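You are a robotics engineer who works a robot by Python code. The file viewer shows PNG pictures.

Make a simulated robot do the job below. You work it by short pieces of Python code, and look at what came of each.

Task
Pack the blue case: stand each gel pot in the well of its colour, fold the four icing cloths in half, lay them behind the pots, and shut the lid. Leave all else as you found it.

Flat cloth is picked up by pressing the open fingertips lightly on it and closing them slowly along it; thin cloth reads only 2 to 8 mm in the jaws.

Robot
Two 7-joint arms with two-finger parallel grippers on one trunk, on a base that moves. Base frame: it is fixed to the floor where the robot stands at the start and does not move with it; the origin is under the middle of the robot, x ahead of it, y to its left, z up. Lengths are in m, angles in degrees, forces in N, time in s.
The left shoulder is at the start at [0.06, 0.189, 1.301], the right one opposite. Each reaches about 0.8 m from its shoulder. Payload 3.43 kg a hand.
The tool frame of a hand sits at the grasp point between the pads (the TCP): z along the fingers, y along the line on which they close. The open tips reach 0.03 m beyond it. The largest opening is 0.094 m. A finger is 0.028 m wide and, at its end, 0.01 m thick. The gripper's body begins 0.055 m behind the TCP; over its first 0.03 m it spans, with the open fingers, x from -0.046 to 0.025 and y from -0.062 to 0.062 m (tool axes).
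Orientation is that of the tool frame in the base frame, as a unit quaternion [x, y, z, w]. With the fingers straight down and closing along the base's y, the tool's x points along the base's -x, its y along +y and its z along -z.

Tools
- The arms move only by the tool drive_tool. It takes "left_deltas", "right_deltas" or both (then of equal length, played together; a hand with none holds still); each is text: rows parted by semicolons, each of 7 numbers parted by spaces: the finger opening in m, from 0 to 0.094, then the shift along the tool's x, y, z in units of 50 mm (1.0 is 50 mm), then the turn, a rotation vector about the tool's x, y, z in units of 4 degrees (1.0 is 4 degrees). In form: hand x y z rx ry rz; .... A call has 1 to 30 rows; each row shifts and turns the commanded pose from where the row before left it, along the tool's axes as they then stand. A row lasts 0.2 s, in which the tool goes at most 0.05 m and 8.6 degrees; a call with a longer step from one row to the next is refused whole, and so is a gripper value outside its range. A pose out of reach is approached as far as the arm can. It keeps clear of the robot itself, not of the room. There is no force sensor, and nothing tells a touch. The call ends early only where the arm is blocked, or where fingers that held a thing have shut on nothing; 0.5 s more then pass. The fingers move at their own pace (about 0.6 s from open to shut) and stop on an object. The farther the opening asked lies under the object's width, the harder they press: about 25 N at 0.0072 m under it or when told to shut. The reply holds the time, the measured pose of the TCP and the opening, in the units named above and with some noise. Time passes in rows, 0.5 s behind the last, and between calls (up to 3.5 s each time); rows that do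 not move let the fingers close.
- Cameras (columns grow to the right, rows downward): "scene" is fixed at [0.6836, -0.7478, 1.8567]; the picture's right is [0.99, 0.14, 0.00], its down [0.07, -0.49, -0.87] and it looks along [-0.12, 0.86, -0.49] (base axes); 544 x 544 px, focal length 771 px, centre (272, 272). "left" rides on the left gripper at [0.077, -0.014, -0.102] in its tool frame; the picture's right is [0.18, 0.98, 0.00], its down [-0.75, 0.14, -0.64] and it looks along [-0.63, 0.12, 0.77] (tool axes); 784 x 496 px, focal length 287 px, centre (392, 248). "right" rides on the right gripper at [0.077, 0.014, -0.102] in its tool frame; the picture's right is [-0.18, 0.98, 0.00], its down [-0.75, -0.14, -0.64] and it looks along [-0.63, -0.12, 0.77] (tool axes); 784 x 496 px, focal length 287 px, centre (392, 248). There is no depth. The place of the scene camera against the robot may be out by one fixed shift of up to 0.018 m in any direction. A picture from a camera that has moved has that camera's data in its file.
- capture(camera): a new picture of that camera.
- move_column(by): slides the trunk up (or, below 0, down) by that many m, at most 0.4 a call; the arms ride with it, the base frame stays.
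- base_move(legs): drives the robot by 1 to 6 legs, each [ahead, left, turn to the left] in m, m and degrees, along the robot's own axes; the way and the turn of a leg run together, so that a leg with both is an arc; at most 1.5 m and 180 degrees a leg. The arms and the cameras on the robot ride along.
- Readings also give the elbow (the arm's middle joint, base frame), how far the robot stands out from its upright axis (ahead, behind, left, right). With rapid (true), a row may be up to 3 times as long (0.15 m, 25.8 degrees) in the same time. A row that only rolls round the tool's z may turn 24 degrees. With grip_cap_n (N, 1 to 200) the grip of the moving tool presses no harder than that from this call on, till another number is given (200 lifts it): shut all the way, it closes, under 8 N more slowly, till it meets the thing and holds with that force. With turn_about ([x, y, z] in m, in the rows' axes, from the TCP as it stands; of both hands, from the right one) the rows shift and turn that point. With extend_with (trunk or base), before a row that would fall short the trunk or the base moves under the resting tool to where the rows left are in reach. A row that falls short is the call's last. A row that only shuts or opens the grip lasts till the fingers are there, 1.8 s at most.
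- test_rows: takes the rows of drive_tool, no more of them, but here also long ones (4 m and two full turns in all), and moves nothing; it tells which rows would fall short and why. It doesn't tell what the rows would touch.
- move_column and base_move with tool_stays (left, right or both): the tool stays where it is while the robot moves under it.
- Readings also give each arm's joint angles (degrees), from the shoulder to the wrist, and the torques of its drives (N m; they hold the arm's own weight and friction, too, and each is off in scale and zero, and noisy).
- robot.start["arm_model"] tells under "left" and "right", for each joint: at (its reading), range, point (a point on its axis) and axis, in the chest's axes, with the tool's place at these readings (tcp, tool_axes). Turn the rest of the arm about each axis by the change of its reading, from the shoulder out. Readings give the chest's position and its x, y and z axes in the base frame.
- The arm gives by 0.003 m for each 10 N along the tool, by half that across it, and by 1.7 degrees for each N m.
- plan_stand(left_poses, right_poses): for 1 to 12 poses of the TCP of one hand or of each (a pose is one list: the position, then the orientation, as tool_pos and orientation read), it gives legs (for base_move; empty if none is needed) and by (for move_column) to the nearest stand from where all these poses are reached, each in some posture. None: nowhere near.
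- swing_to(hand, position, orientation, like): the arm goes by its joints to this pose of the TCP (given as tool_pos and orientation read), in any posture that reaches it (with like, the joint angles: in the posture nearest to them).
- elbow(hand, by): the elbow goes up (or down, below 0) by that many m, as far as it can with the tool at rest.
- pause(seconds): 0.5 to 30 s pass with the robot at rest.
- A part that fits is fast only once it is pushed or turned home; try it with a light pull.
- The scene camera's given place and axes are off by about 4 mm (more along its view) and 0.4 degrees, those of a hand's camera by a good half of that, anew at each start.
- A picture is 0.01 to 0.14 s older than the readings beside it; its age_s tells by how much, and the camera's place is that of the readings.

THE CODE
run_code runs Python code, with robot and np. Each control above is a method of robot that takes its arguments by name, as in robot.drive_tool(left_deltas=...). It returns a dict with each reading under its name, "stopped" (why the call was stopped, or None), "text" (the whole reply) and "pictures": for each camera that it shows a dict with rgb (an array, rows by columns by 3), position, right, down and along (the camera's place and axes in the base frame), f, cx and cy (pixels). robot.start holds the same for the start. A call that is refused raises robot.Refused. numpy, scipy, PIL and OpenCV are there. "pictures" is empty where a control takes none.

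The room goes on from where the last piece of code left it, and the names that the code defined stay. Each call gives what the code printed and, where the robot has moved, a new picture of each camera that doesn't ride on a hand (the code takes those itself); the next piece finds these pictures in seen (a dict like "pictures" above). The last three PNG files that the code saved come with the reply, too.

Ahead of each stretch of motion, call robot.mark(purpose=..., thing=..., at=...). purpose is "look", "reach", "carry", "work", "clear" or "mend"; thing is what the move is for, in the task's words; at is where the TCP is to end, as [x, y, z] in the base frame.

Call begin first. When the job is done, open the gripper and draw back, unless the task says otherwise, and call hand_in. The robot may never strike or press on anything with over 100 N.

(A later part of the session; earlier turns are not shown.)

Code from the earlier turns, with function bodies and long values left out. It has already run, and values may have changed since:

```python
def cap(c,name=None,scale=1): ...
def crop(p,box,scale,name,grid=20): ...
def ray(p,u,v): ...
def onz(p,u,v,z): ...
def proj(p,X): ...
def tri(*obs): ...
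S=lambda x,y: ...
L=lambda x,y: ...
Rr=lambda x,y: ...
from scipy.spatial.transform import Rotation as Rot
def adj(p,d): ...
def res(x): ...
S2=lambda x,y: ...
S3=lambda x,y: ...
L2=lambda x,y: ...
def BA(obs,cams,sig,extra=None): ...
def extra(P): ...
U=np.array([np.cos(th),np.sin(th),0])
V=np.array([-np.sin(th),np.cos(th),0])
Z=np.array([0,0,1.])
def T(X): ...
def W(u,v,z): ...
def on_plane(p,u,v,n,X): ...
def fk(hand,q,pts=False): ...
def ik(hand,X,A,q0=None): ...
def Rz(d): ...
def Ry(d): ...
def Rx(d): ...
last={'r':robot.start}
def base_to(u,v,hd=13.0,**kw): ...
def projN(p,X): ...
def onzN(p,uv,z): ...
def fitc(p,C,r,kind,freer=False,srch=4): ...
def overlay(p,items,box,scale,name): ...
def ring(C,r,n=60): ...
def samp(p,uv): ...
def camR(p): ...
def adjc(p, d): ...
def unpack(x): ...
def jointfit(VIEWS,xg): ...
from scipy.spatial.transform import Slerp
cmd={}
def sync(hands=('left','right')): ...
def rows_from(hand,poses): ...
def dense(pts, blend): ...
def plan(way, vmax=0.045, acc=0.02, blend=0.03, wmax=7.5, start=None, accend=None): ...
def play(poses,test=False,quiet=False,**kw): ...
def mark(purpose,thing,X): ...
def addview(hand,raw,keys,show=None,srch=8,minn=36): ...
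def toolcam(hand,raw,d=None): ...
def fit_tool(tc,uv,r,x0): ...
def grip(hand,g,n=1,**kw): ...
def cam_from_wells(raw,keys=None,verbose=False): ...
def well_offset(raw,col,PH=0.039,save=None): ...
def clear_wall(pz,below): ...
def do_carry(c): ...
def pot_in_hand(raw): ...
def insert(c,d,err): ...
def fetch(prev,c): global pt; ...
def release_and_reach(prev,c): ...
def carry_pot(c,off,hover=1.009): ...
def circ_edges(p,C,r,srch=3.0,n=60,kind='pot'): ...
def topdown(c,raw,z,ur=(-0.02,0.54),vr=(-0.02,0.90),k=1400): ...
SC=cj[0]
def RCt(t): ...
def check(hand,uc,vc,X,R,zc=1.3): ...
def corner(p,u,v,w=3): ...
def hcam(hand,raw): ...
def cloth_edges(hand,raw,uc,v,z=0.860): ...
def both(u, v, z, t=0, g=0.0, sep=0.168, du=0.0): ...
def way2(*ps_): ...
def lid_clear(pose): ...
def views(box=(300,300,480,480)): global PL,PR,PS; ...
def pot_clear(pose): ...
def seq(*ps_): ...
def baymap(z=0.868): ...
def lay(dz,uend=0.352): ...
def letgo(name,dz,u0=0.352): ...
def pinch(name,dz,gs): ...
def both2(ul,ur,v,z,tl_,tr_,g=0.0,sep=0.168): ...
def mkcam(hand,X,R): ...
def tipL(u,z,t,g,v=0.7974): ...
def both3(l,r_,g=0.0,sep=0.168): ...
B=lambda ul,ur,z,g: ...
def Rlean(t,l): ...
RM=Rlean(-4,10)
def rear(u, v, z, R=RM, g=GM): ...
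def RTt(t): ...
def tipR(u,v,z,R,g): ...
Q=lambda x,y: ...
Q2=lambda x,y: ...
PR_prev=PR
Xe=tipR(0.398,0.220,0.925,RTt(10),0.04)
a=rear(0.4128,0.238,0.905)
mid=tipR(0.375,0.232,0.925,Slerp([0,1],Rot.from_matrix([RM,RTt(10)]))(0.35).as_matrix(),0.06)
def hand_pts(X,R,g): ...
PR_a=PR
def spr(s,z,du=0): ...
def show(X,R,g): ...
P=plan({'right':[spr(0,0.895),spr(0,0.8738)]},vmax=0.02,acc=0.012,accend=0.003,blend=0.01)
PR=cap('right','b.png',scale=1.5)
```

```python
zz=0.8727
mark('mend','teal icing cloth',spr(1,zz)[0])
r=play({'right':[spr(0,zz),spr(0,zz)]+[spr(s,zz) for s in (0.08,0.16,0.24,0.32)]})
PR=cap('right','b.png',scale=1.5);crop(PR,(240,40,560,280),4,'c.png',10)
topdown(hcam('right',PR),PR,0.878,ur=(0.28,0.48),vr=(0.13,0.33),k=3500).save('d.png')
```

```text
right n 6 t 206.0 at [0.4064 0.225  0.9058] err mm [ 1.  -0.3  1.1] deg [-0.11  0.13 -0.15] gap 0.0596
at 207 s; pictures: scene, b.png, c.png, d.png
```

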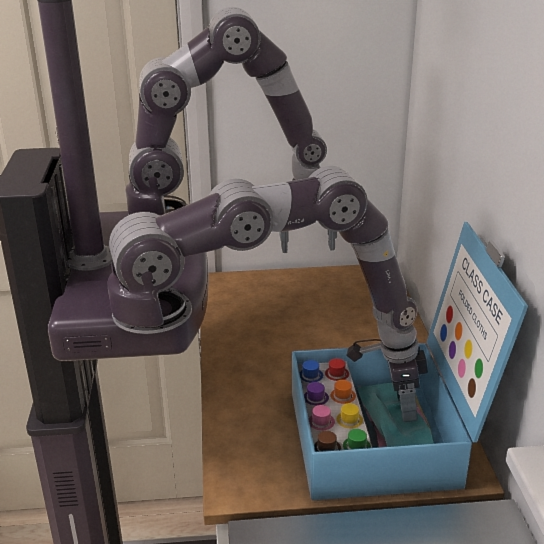

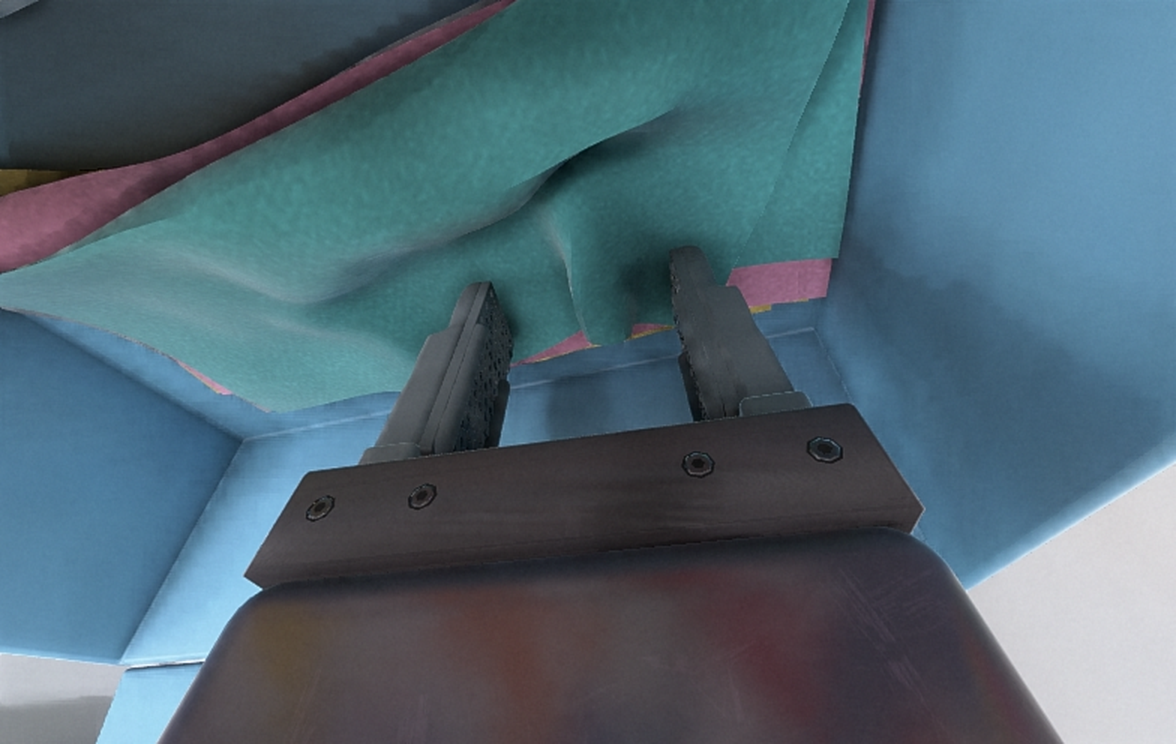

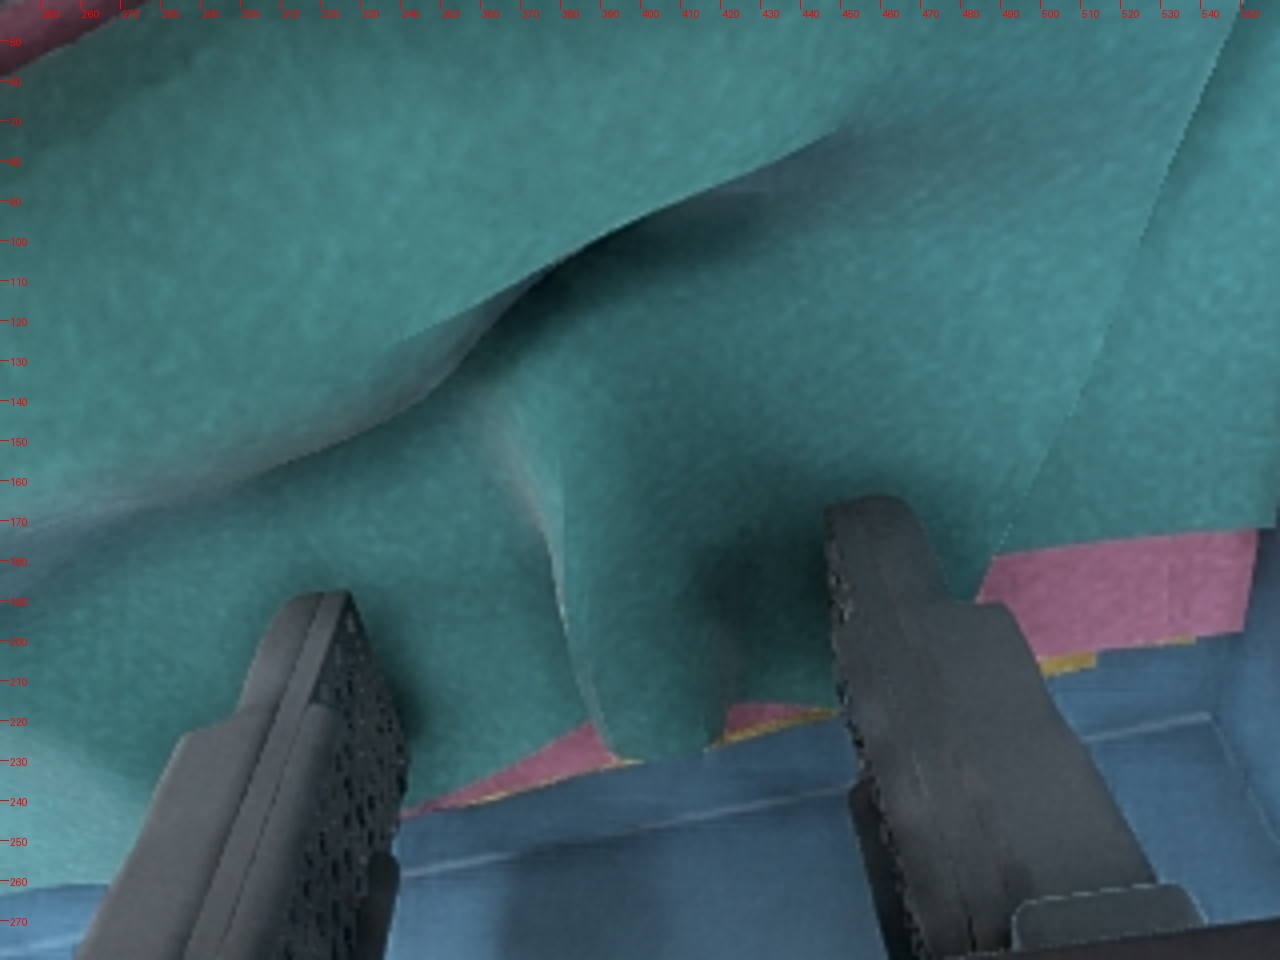

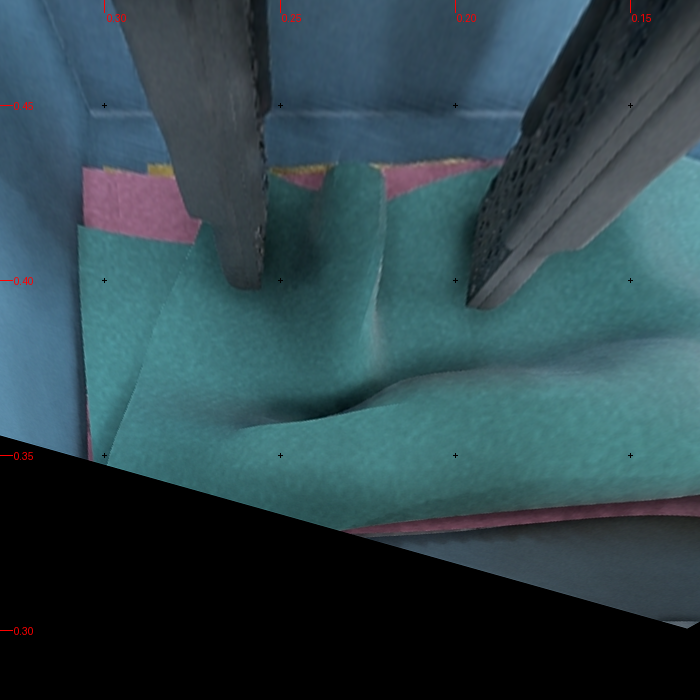

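```python
r=play({'right':[spr(s,zz) for s in (0.40,0.48,0.56,0.64,0.72,0.80)]})
PR=cap('right','b.png',scale=1.5);crop(PR,(240,40,560,280),4,'c.png',10)
topdown(hcam('right',PR),PR,0.878,ur=(0.28,0.48),vr=(0.13,0.33),k=3500).save('d.png')
```

```text
right n 6 t 208.2 at [0.4036 0.2368 0.9057] err mm [ 1.  -0.9  1. ] deg [ 0.25 -0.07 -0.18] gap 0.0824
at 209 s; pictures: scene, b.png, c.png, d.png
```

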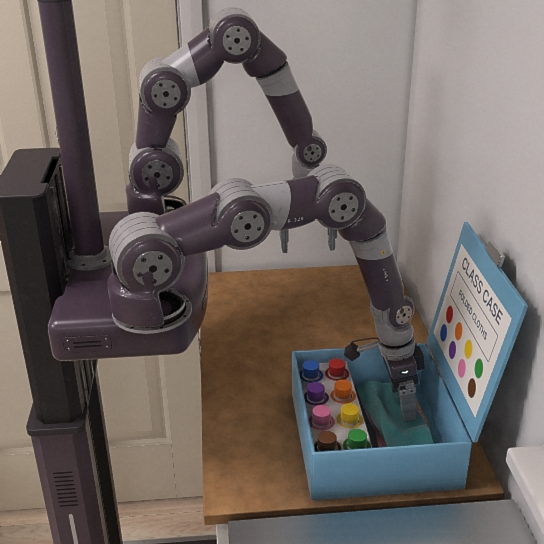

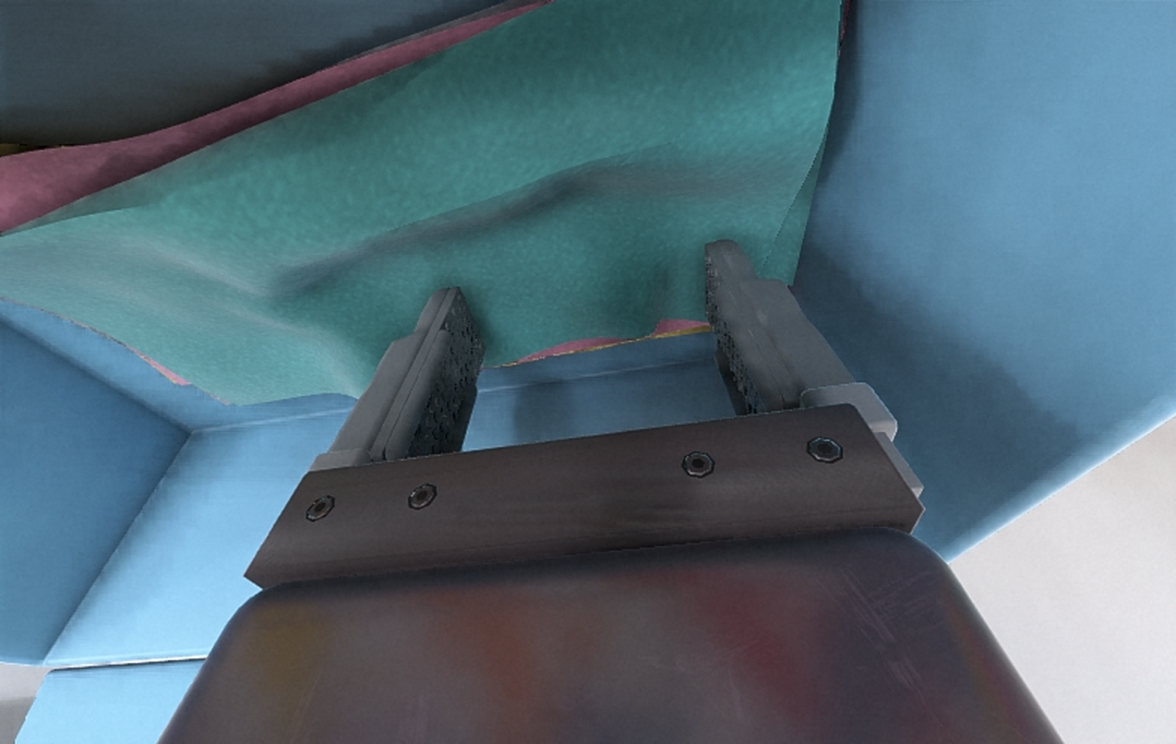

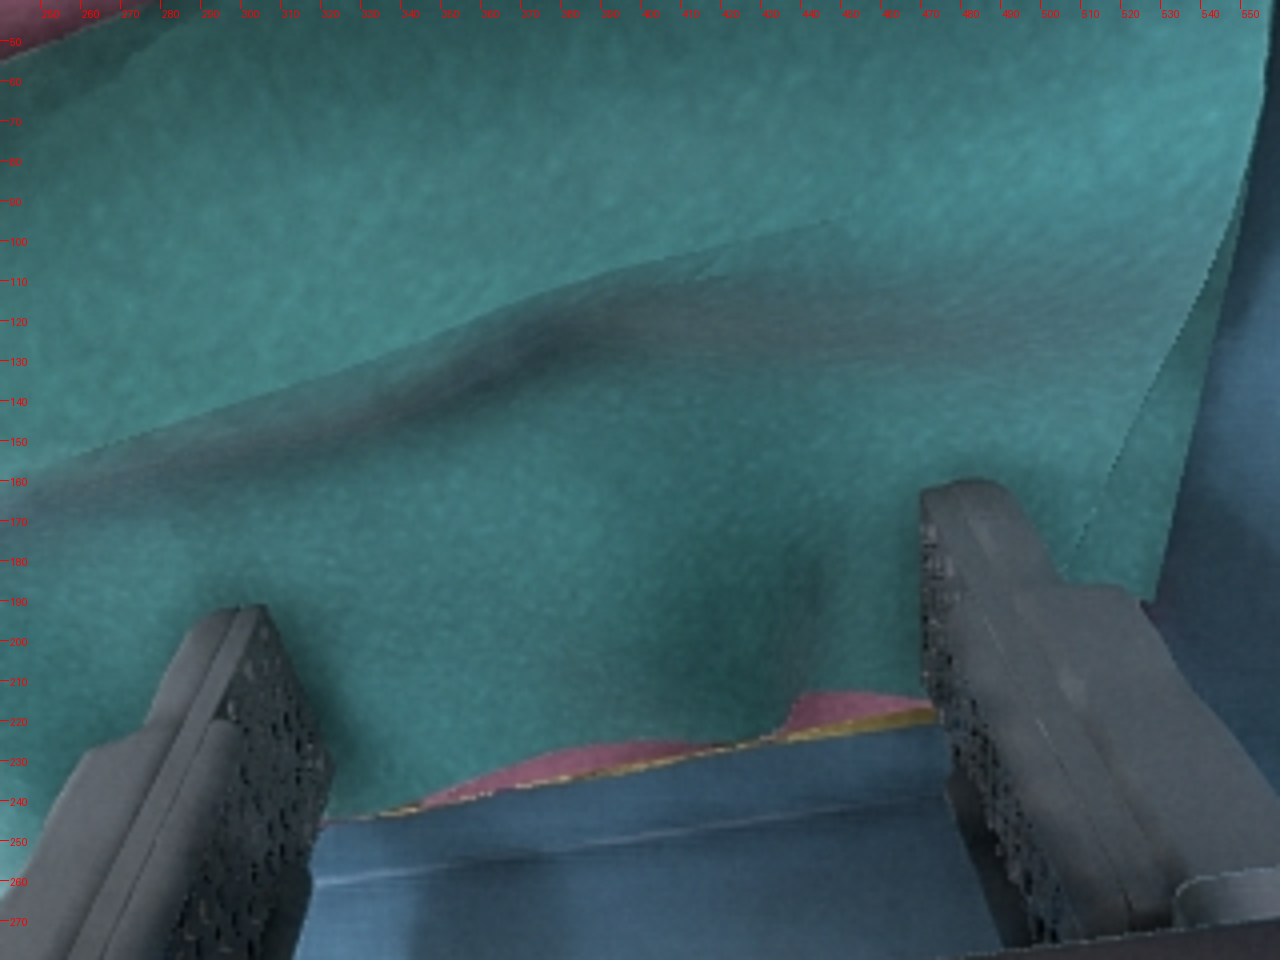

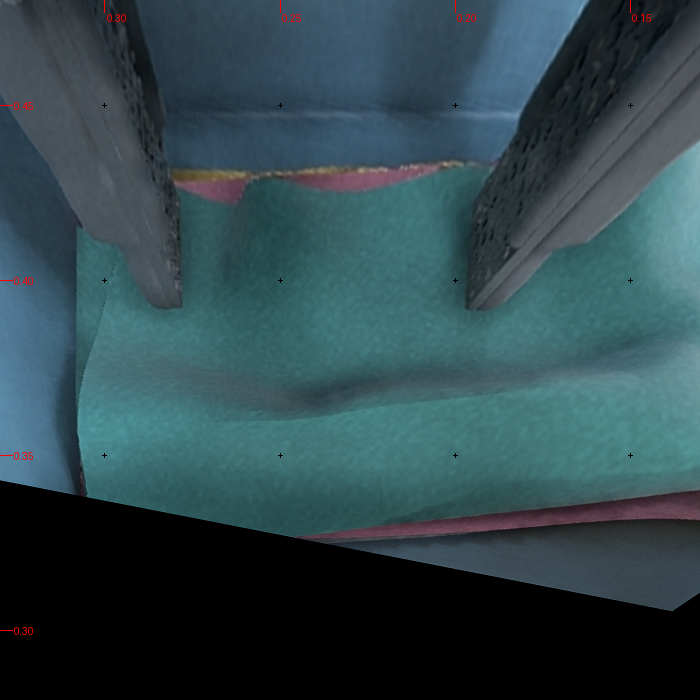

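```python
r=play({'right':[spr(s,zz) for s in (0.865,0.93)]})
g=cmd['right'][2]
Xe=tipR(0.385,0.19,1.0,RTt(10),g)
mark('clear','teal icing cloth',Xe[0])
a=spr(0.93,0.905); a=(a[0]-V*0.002,a[1],a[2])
P=plan({'right':[a,Xe]},vmax=0.04,acc=0.008,accend=0.02,blend=0.02)
r=play(P)
PR=cap('right','b.png',scale=1.5)
topdown(hcam('right',PR),PR,0.878,ur=(0.27,0.48),vr=(0.0,0.33),k=3300).save('d.png')
PS=cap('scene','a.png',scale=2);crop(PS,(280,330,490,500),6,'a.png',0)
```

```text
right n 2 t 209.2 at [0.4025 0.2403 0.9059] err mm [ 1.  -0.7  1.2] deg [0.02 0.05 0.01] gap 0.0876
right n 7 t 211.1 at [0.3796 0.1898 1.0303] err mm [-0.2 -0.2  0.8] deg [0.24 0.04 0.16] gap 0.088
at 211 s; pictures: scene, b.png, d.png, a.png
```

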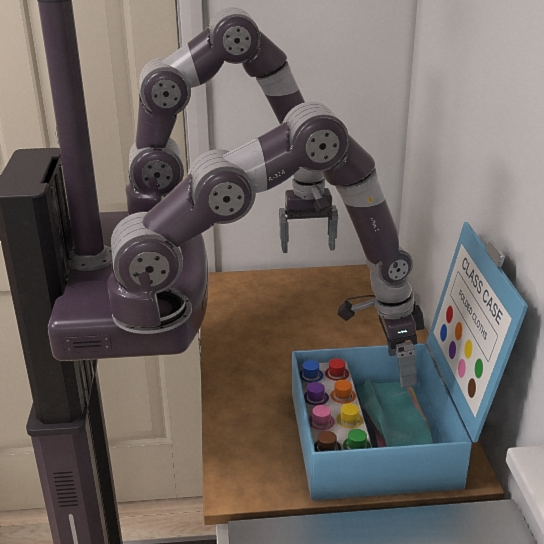

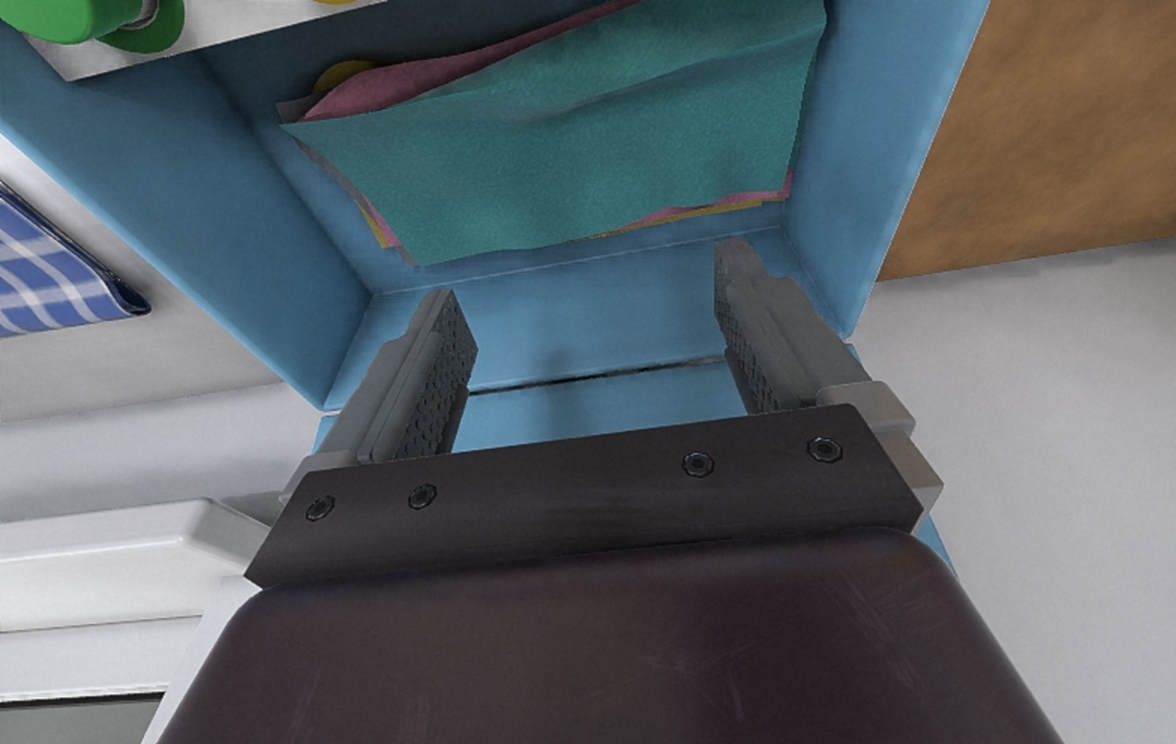

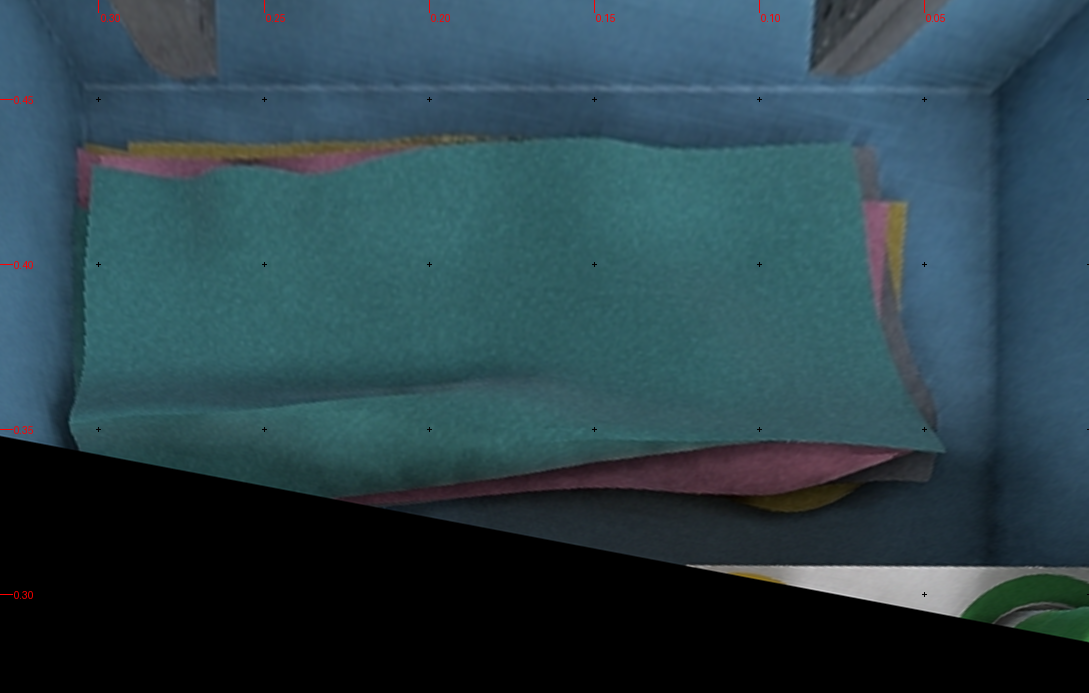

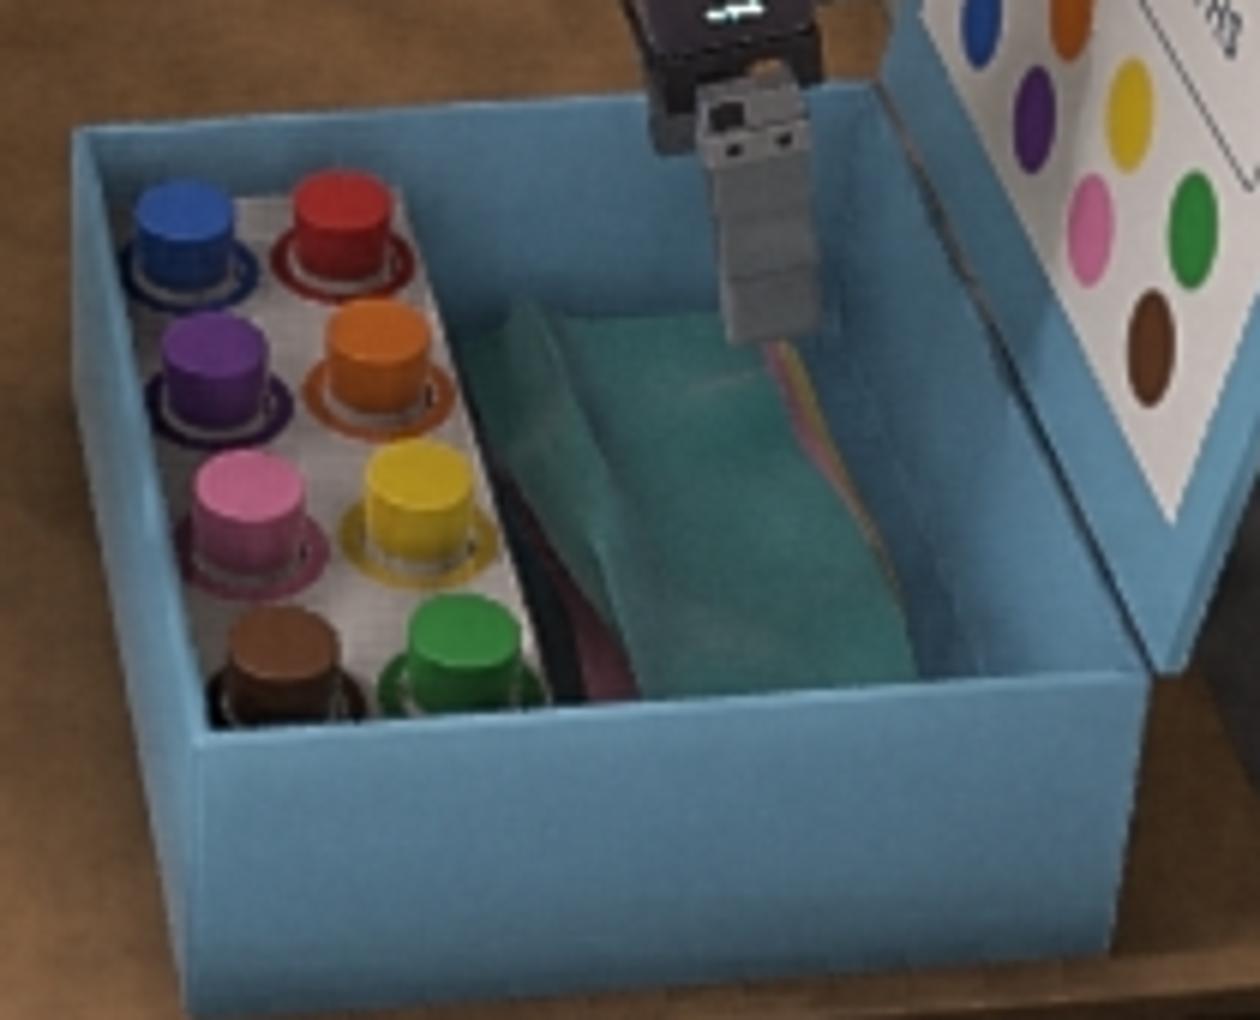

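```python
ims=[robot.capture(camera='scene')['pictures']['scene'] for _ in range(8)]
PS=dict(ims[0]);PS['rgb']=np.mean([i['rgb'].astype(float) for i in ims],axis=0)
crop(PS,(455,210,544,320),10,'a.png',10)
H=np.array([0.460,0.971])
def lidpt(ang,rad,off=0,v=0.163):
    a=np.radians(ang)  # 0 = shut
    d=np.array([-np.cos(a),np.sin(a)]);n=np.array([np.sin(a),np.cos(a)])
    p=H+rad*d+off*n
    return W(p[0],v,p[1])
for rad,off,v in [(0.27,0,0.015),(0.27,0,0.313),(0.27,0,0.132),(0.29,0,0.132),(0.29,0,0.192),(0.27,0,0.192)]:
    print(rad,v,T(lidpt(100.3,rad,off,v)),projN(SC,lidpt(100.3,rad,off,v)[None]))
def lidpose(ang,t,rad=0.287,g=0.085,back=0.008):
    R=RTt(t);Q=lidpt(ang,rad)
    return (Q-R[:,2]*(0.03-back),R,g)
for ang,t in [(100,30),(90,28),(70,22),(45,15),(20,8),(0,3)]:
    show(*lidpose(ang,t))
pre=lidpose(100.3,30); pre=(pre[0]-pre[1][:,2]*0.05,pre[1],pre[2])
P=plan({'right':[tipR(0.43,0.17,1.22,RTt(25),0.088),pre,lidpose(100.3,30)]+[lidpose(a,3+27*a/100) for a in range(90,-1,-10)]},vmax=0.049,acc=0.03,blend=0.01,wmax=8)
play(P,test=True)
```

```text
0.27 0.015 [0.5083 0.015  1.2366] [[521.4454 306.4323]]
0.27 0.313 [0.5083 0.313  1.2366] [[462.0829 222.4472]]
0.27 0.132 [0.5083 0.132  1.2366] [[495.2854 269.4216]]
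0.29 0.132 [0.5119 0.132  1.2563] [[498.961  258.9136]]
0.29 0.192 [0.5119 0.192  1.2563] [[486.8606 242.4111]]
0.27 0.192 [0.5083 0.192  1.2366] [[483.4135 252.6253]]
[0.4988 0.163  1.2727] body u 0.435-0.511 v 0.101-0.225 z>1.308 | tips u 0.502-0.526 v 0.111-0.216 z>1.240 | cam u 0.354-0.408 v 0.155-0.199 z>1.295
[0.4497 0.163  1.2774] body u 0.388-0.464 v 0.101-0.225 z>1.314 | tips u 0.451-0.476 v 0.111-0.216 z>1.244 | cam u 0.307-0.361 v 0.155-0.199 z>1.304
[0.3536 0.163  1.2611] body u 0.299-0.376 v 0.101-0.225 z>1.303 | tips u 0.352-0.378 v 0.110-0.215 z>1.228 | cam u 0.218-0.270 v 0.155-0.199 z>1.301
[0.2514 0.163  1.1952] body u 0.205-0.282 v 0.101-0.225 z>1.242 | tips u 0.246-0.273 v 0.111-0.216 z>1.163 | cam u 0.126-0.175 v 0.155-0.199 z>1.249
[0.1872 0.163  1.0909] body u 0.151-0.225 v 0.101-0.225 z>1.142 | tips u 0.178-0.205 v 0.111-0.216 z>1.059 | cam u 0.074-0.119 v 0.155-0.199 z>1.159
[0.1718 0.163  0.993 ] body u 0.142-0.215 v 0.101-0.225 z>1.047 | tips u 0.159-0.187 v 0.110-0.215 z>0.962 | cam u 0.069-0.111 v 0.155-0.199 z>1.070
19 every row is in reach
at 211 s; pictures: scene, a.png
```

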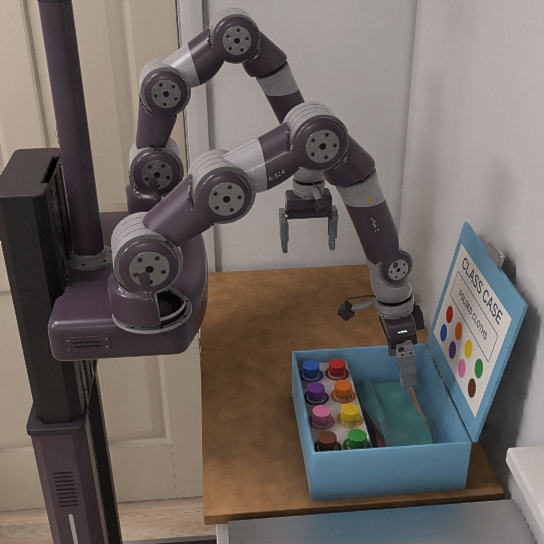

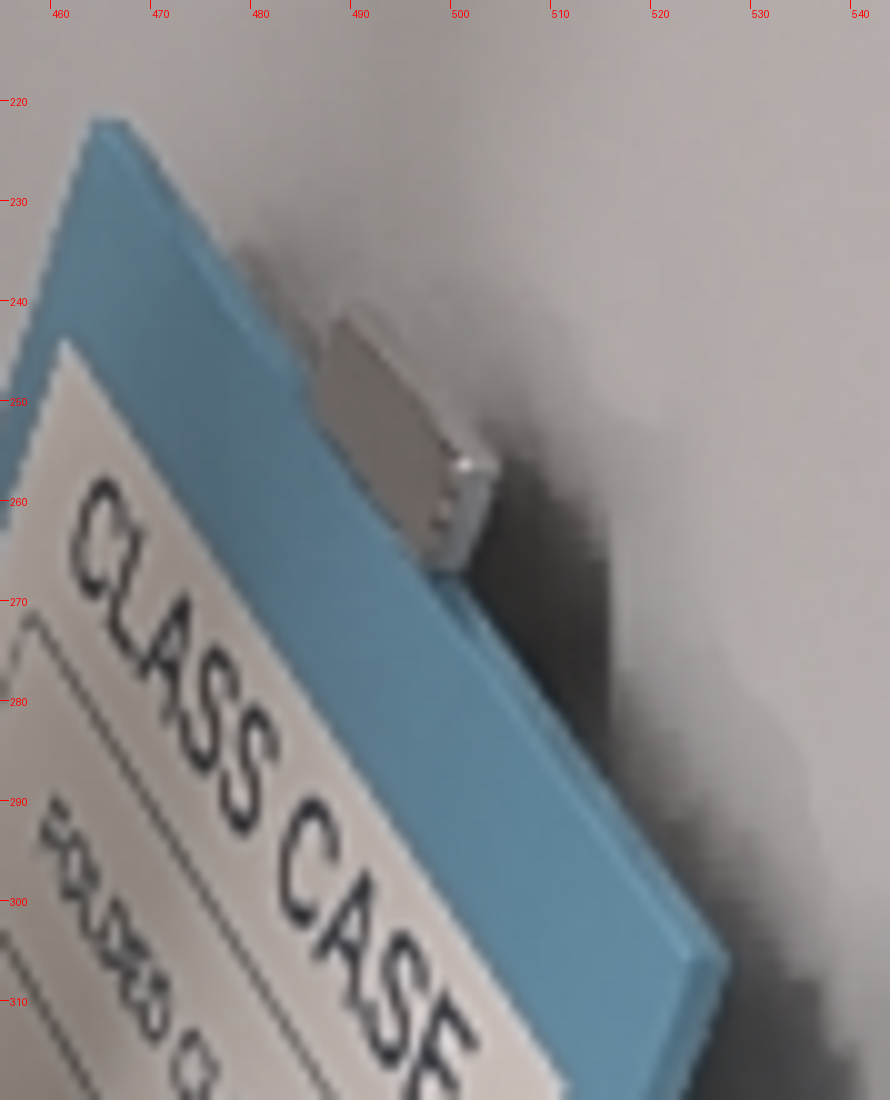

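```python
mark('reach','lid of the blue case',lidpose(100.3,30)[0])
pre=lidpose(100.3,30,g=0.088); pre=(pre[0]-pre[1][:,2]*0.045,pre[1],pre[2])
P=plan({'right':[tipR(0.425,0.17,1.24,RTt(24),0.088),pre]},vmax=0.048,acc=0.02,blend=0.05)
for p in P['right']: show(*p)
r=play(P)
print(r['right_joint angles'],T(r['right_elbow']),r['chest position'])
PR=cap('right','b.png',scale=1.5);crop(PR,(260,60,540,270),4,'c.png',10)
```

```text
[0.3818 0.1888 1.0441] body u 0.341-0.417 v 0.127-0.251 z>1.093 | tips u 0.374-0.401 v 0.134-0.243 z>1.012 | cam u 0.264-0.310 v 0.181-0.225 z>1.106
[0.3864 0.186  1.077 ] body u 0.343-0.419 v 0.124-0.248 z>1.125 | tips u 0.379-0.407 v 0.132-0.240 z>1.045 | cam u 0.265-0.313 v 0.178-0.222 z>1.135
[0.3924 0.1823 1.1207] body u 0.346-0.422 v 0.120-0.244 z>1.167 | tips u 0.387-0.414 v 0.128-0.237 z>1.088 | cam u 0.267-0.316 v 0.174-0.218 z>1.174
[0.3985 0.1787 1.1645] body u 0.349-0.425 v 0.117-0.241 z>1.209 | tips u 0.394-0.421 v 0.125-0.233 z>1.132 | cam u 0.269-0.319 v 0.171-0.215 z>1.213
[0.4046 0.175  1.2083] body u 0.351-0.428 v 0.113-0.237 z>1.251 | tips u 0.402-0.428 v 0.121-0.229 z>1.175 | cam u 0.271-0.322 v 0.167-0.211 z>1.251
[0.4154 0.1711 1.2509] body u 0.358-0.435 v 0.109-0.233 z>1.291 | tips u 0.415-0.440 v 0.117-0.225 z>1.218 | cam u 0.277-0.330 v 0.163-0.207 z>1.287
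[0.4418 0.167  1.2859] body u 0.381-0.458 v 0.105-0.229 z>1.324 | tips u 0.443-0.468 v 0.113-0.221 z>1.253 | cam u 0.300-0.354 v 0.159-0.203 z>1.316
[0.4671 0.1641 1.3042] body u 0.404-0.481 v 0.102-0.226 z>1.340 | tips u 0.469-0.494 v 0.110-0.218 z>1.271 | cam u 0.323-0.378 v 0.156-0.200 z>1.329
[0.4778 0.163  1.3114] body u 0.414-0.490 v 0.101-0.225 z>1.347 | tips u 0.481-0.505 v 0.109-0.217 z>1.278 | cam u 0.333-0.387 v 0.155-0.199 z>1.334
right n 9 t 213.4 at [0.4786 0.1637 1.3124] err mm [0.8 0.7 1. ] deg [-0.04  0.14  0.06] gap 0.088
[-4.2, 32.3, -10.2, 92.1, -3.6, 35.9, 6.4] [0.1135 0.1451 1.571 ] [0.2424, 0.4546, 1.3025]
at 213 s; pictures: scene, b.png, c.png
```

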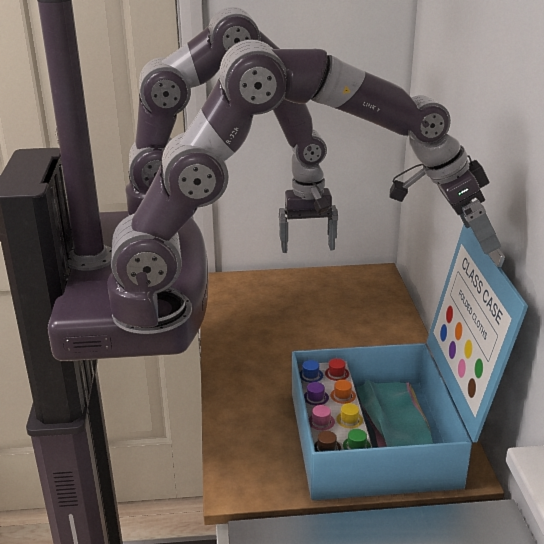

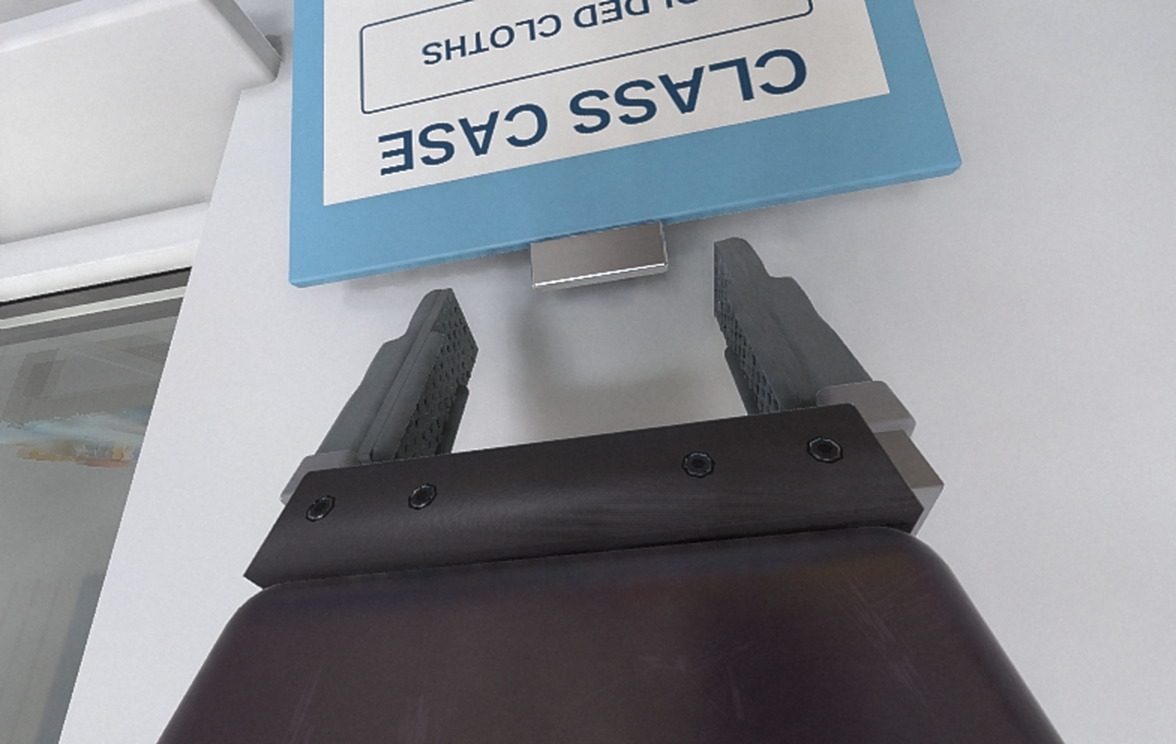

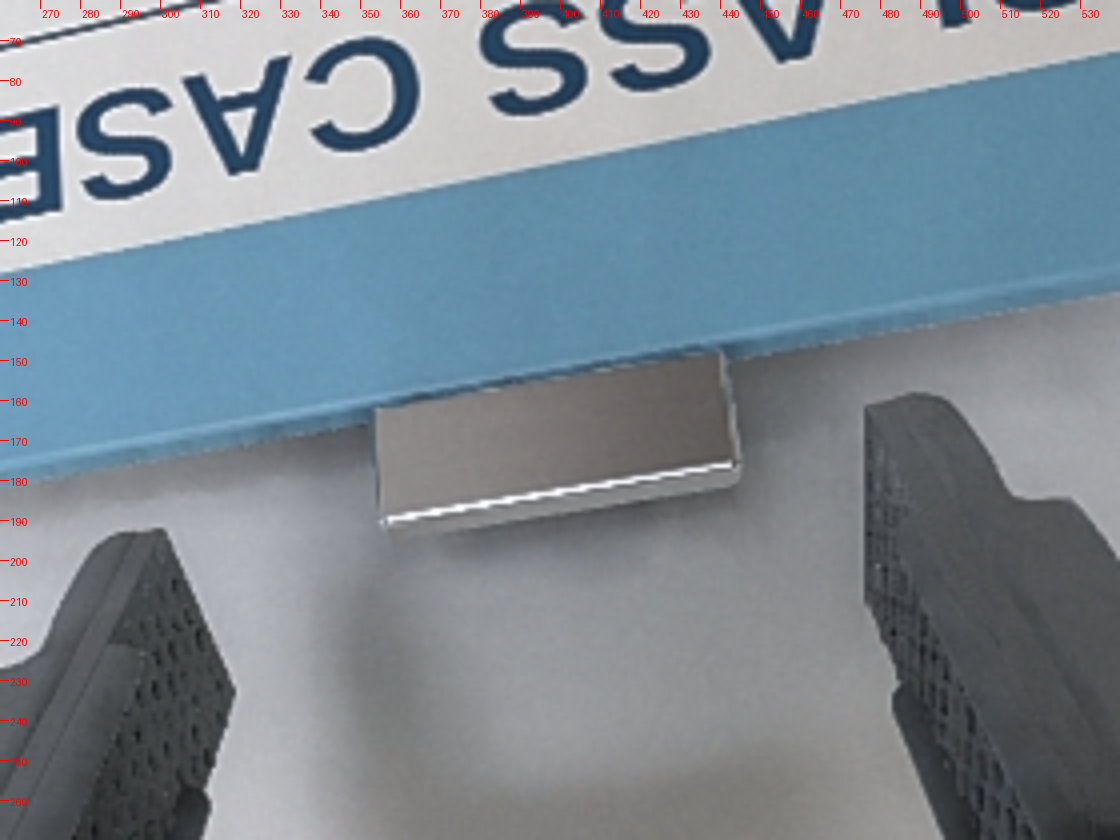

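```python
c=hcam('right',PR)
crop(PR,(180,160,240,210),12,'c.png',5);crop(PR,(600,85,660,135),12,'d.png',5)
pts={'tab R top':((354.7,190.5),(501.2,256.3)),'tab L top':((444.5,175.5),(489,241.5)),'tab R base':((353.8,162),(497.8,267)),'tab L base':((440.5,147.5),(485.7,251.5)),
     'lid R':((193,187),(524.5,305.5)),'lid L':((640.5,108),(464.3,222))}
for k,(a,b) in pts.items():
    x=tri((c,*a),(SC,*b))
    print(k,x if isinstance(x,tuple) else None, T(x[0] if isinstance(x,tuple) else x))
```

```text
tab R top (array([0.9058, 0.4186, 1.2591]), [array([-0.8, -1.9]), array([ 0.5, -0.7])]) [0.5181 0.1376 1.2591]
tab L top (array([0.8927, 0.4757, 1.2579]), [array([-1.3, -3.6]), array([ 0.7, -1.2])]) [0.5181 0.1962 1.2579]
tab R base (array([0.9032, 0.4191, 1.2384]), [array([-0.8, -2.1]), array([ 0.5, -0.7])]) [0.5156 0.1386 1.2384]
tab L base (array([0.8898, 0.4755, 1.2383]), [array([-1.2, -3.8]), array([ 0.9, -1.2])]) [0.5152 0.1966 1.2383]
lid R (array([0.9296, 0.3018, 1.2364]), [array([-0.5, -0.9]), array([ 0.3, -0.3])]) [0.515  0.0184 1.2364]
lid L (array([0.8618, 0.5908, 1.2379]), [array([-0.9, -2.7]), array([ 0.4, -0.8])]) [0.5139 0.3153 1.2379]
at 213 s; pictures: c.png, d.png
```

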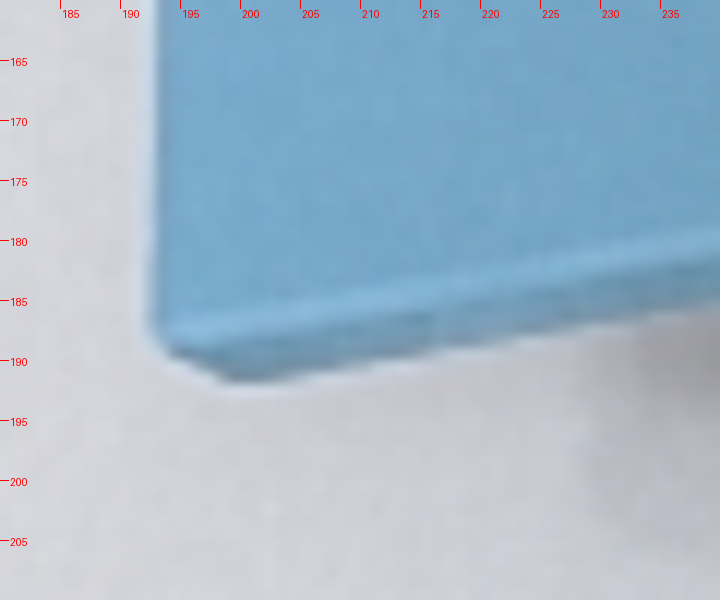

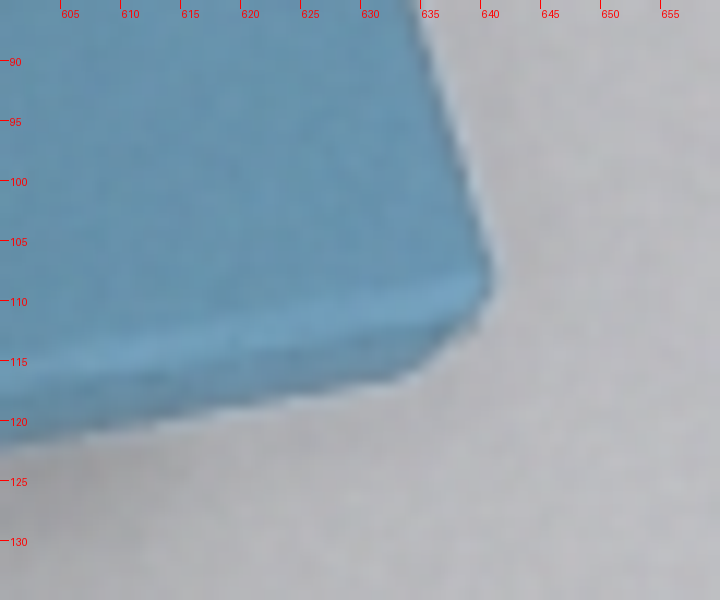

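```python
from scipy.optimize import least_squares
def pair(c,a,b,w):
    o,d1=ray(c,*a);o,d2=ray(c,*b)
    A=np.stack([-d1,d2],1);s=np.linalg.lstsq(A,V*w,rcond=None)[0]
    return T(o+d1*s[0]),T(o+d2*s[1])
for w in(0.296,0.298,0.30): print('lid',w,pair(c,(192.8,187.5),(641,108.5),w))
for w in(0.058,0.06):
    print('tab top',w,pair(c,(354.7,190.5),(444.8,175.5),w))
    print('tab base',w,pair(c,(353.8,162),(440.8,147.5),w))
# wall distance and hinge from the last picture in the case
c2=hcam('right',PR_a)
print('hinge gap',[T(onz(c2,u_/1.5,v_/1.5,0.969)) for u_,v_ in [(190,540),(265,533)]])
```

```text
lid 0.296 (array([0.5139, 0.02  , 1.2385]), array([0.5148, 0.316 , 1.2396]))
lid 0.298 (array([0.515 , 0.0189, 1.2377]), array([0.5159, 0.3169, 1.2388]))
lid 0.3 (array([0.516 , 0.0178, 1.2368]), array([0.5169, 0.3178, 1.2379]))
tab top 0.058 (array([0.5162, 0.1386, 1.2619]), array([0.5162, 0.1966, 1.262 ]))
tab base 0.058 (array([0.5153, 0.1392, 1.2405]), array([0.5157, 0.1972, 1.241 ]))
tab top 0.06 (array([0.5216, 0.1372, 1.2584]), array([0.5216, 0.1972, 1.2585]))
tab base 0.06 (array([0.5206, 0.1378, 1.2362]), array([0.5211, 0.1978, 1.2368]))
hinge gap [array([0.4628, 0.023 , 0.969 ]), array([0.4639, 0.0605, 0.969 ])]
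at 213 s; pictures: none, as the robot has not moved
```

```python
crop(PS,(455,425,495,460),24,'c.png',5);crop(PS,(300,438,335,468),24,'d.png',5);crop(PS,(510,290,540,320),24,'a.png',5)
```

```text
at 213 s; pictures: c.png, d.png, a.png
```

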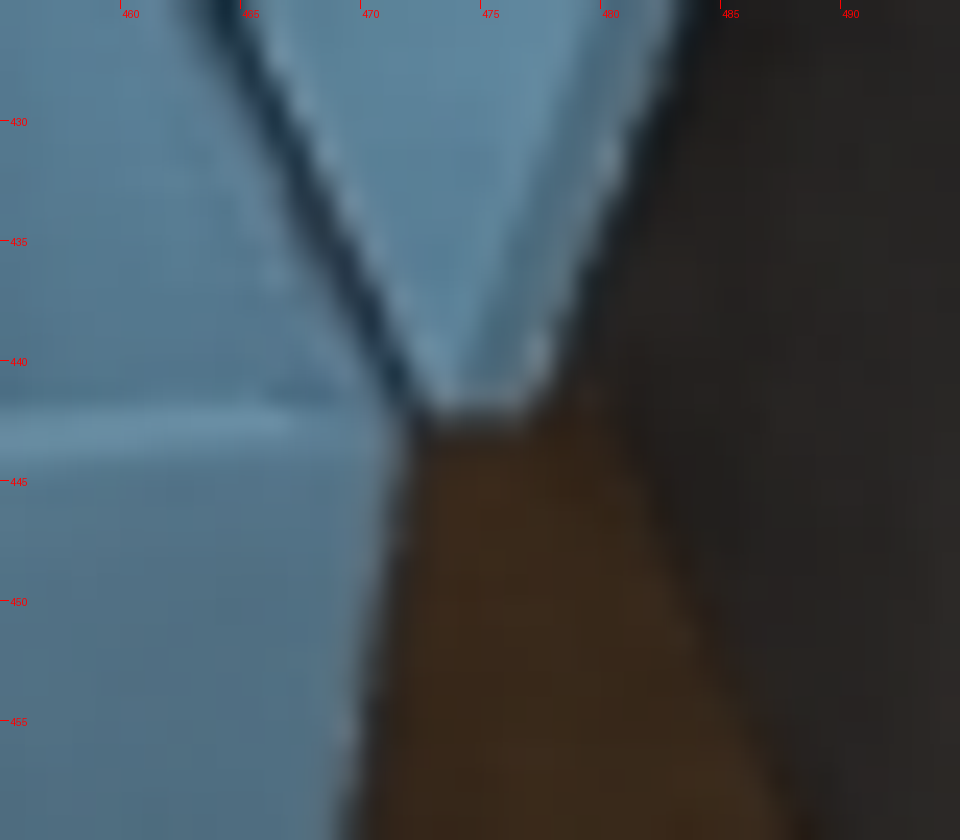

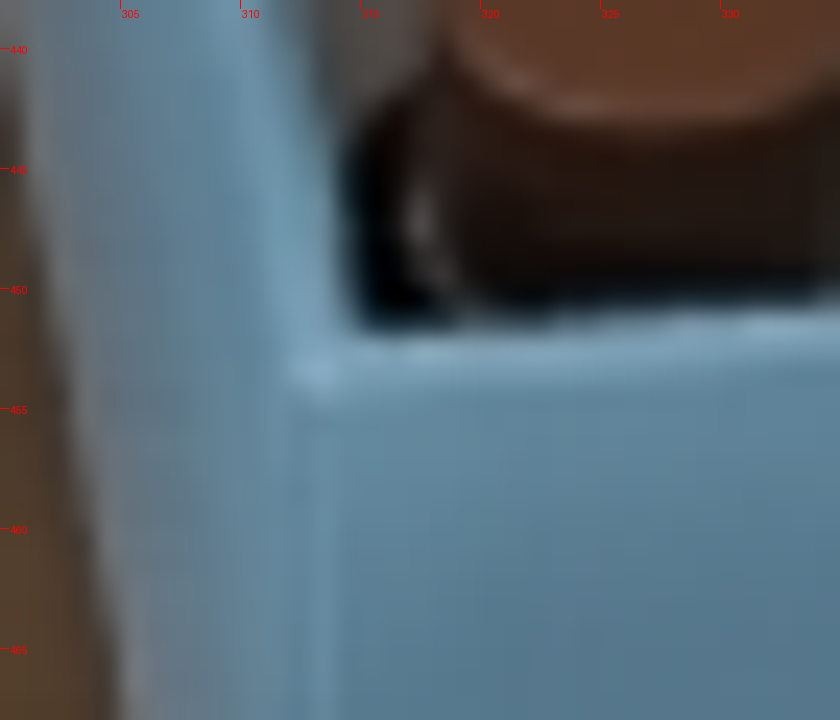

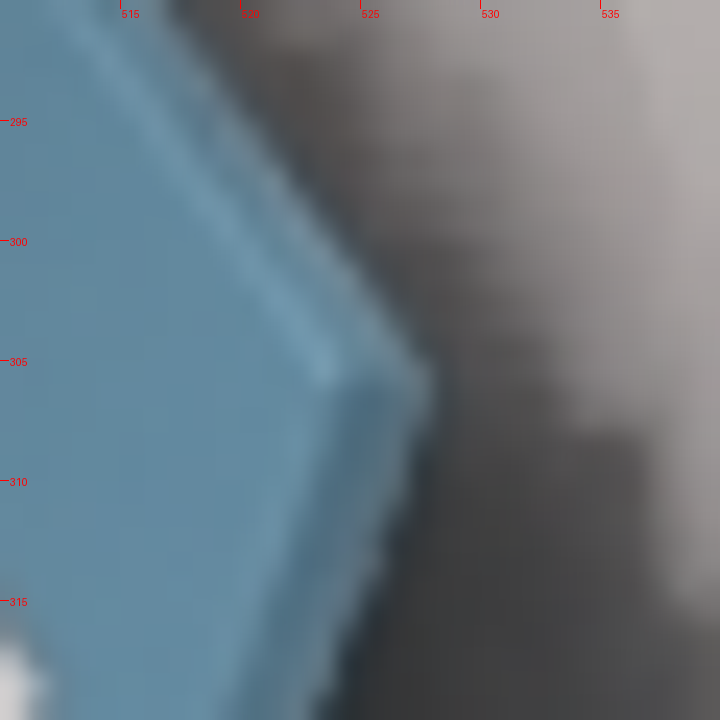

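```python
for vv in (0.015,0.018):
    q={k:T(on_plane(SC,*px,V,W(0,vv,0))) for k,px in dict(case_back=(471.8,443.3),case_front=(312.3,454.3),lid_foot_in=(473.4,442.3),lid_foot_out=(477.4,442.3),lid_top_in=(523.8,305.6),lid_top_out=(528.2,305.8)).items()}
    for k,x in q.items(): print(vv,k,x)
    d=q['lid_top_in']-q['lid_foot_in'];print('lid len',np.linalg.norm(d),'ang',90+np.degrees(np.arctan2(d[0],d[2])),'case',np.linalg.norm(q['case_back']-q['case_front']))
cp=hcam('right',PR_prev);ca=hcam('right',PR_a)
print('corner rim back right',T(onz(ca,182/1.5,535/1.5,0.968)))
```

```text
0.015 case_back [0.4627 0.015  0.9656]
0.015 case_front [0.1891 0.015  0.9668]
0.015 lid_foot_in [0.4652 0.015  0.9676]
0.015 lid_foot_out [0.4723 0.015  0.967 ]
0.015 lid_top_in [0.5118 0.015  1.238 ]
0.015 lid_top_out [0.5188 0.015  1.2371]
lid len 0.27433023790513283 ang 99.76368383049753 case 0.2736000680175863
0.018 case_back [0.464  0.018  0.9628]
0.018 case_front [0.1896 0.018  0.964 ]
0.018 lid_foot_in [0.4666 0.018  0.9648]
0.018 lid_foot_out [0.4736 0.018  0.9642]
0.018 lid_top_in [0.5132 0.018  1.236 ]
0.018 lid_top_out [0.5203 0.018  1.2352]
lid len 0.27518279903695636 ang 99.76368383049753 case 0.2744503599337718
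corner rim back right [0.4589 0.0221 0.968 ]
at 213 s; pictures: none, as the robot has not moved
```

```python
H=np.array([0.466,0.968]);RQ=0.2896;VQ=0.1675
def lidpose(ang,t,g=0.076,rad=RQ):
    a=np.radians(ang);R=RTt(t);Q=W(H[0]-rad*np.cos(a),VQ,H[1]+rad*np.sin(a))
    return (Q-R@np.array([-0.005,0,0.023]),R,g)
G0=lidpose(101.0,30);show(*G0);show(*lidpose(0.7,3))
G0=(G0[0]-np.array(last['r']['right_tool_pos'])*0+0,G0[1],G0[2])
G0=(G0[0]-(U*0.0006+V*0.0005+Z*0.0007),G0[1],G0[2])
mark('reach','lid of the blue case',G0[0])
P=plan({'right':[G0]},vmax=0.025,acc=0.012,accend=0.006)
r=play(P)
PR=cap('right','b.png',scale=1.5);crop(PR,(260,120,540,330),4,'c.png',10)
PS=cap('scene','a.png');crop(PS,(440,190,544,300),9,'a.png',0)
```

```text
[0.5054 0.1675 1.2697] body u 0.441-0.518 v 0.105-0.229 z>1.305 | tips u 0.508-0.533 v 0.119-0.215 z>1.237 | cam u 0.360-0.415 v 0.159-0.204 z>1.292
[0.1702 0.1675 0.9942] body u 0.141-0.213 v 0.105-0.230 z>1.048 | tips u 0.158-0.186 v 0.119-0.215 z>0.964 | cam u 0.067-0.109 v 0.159-0.203 z>1.071
right n 5 t 214.6 at [0.5049 0.1675 1.2697] err mm [0.1 0.5 0.7] deg [-0.16  0.04  0.03] gap 0.076
at 215 s; pictures: scene, b.png, c.png, a.png
```

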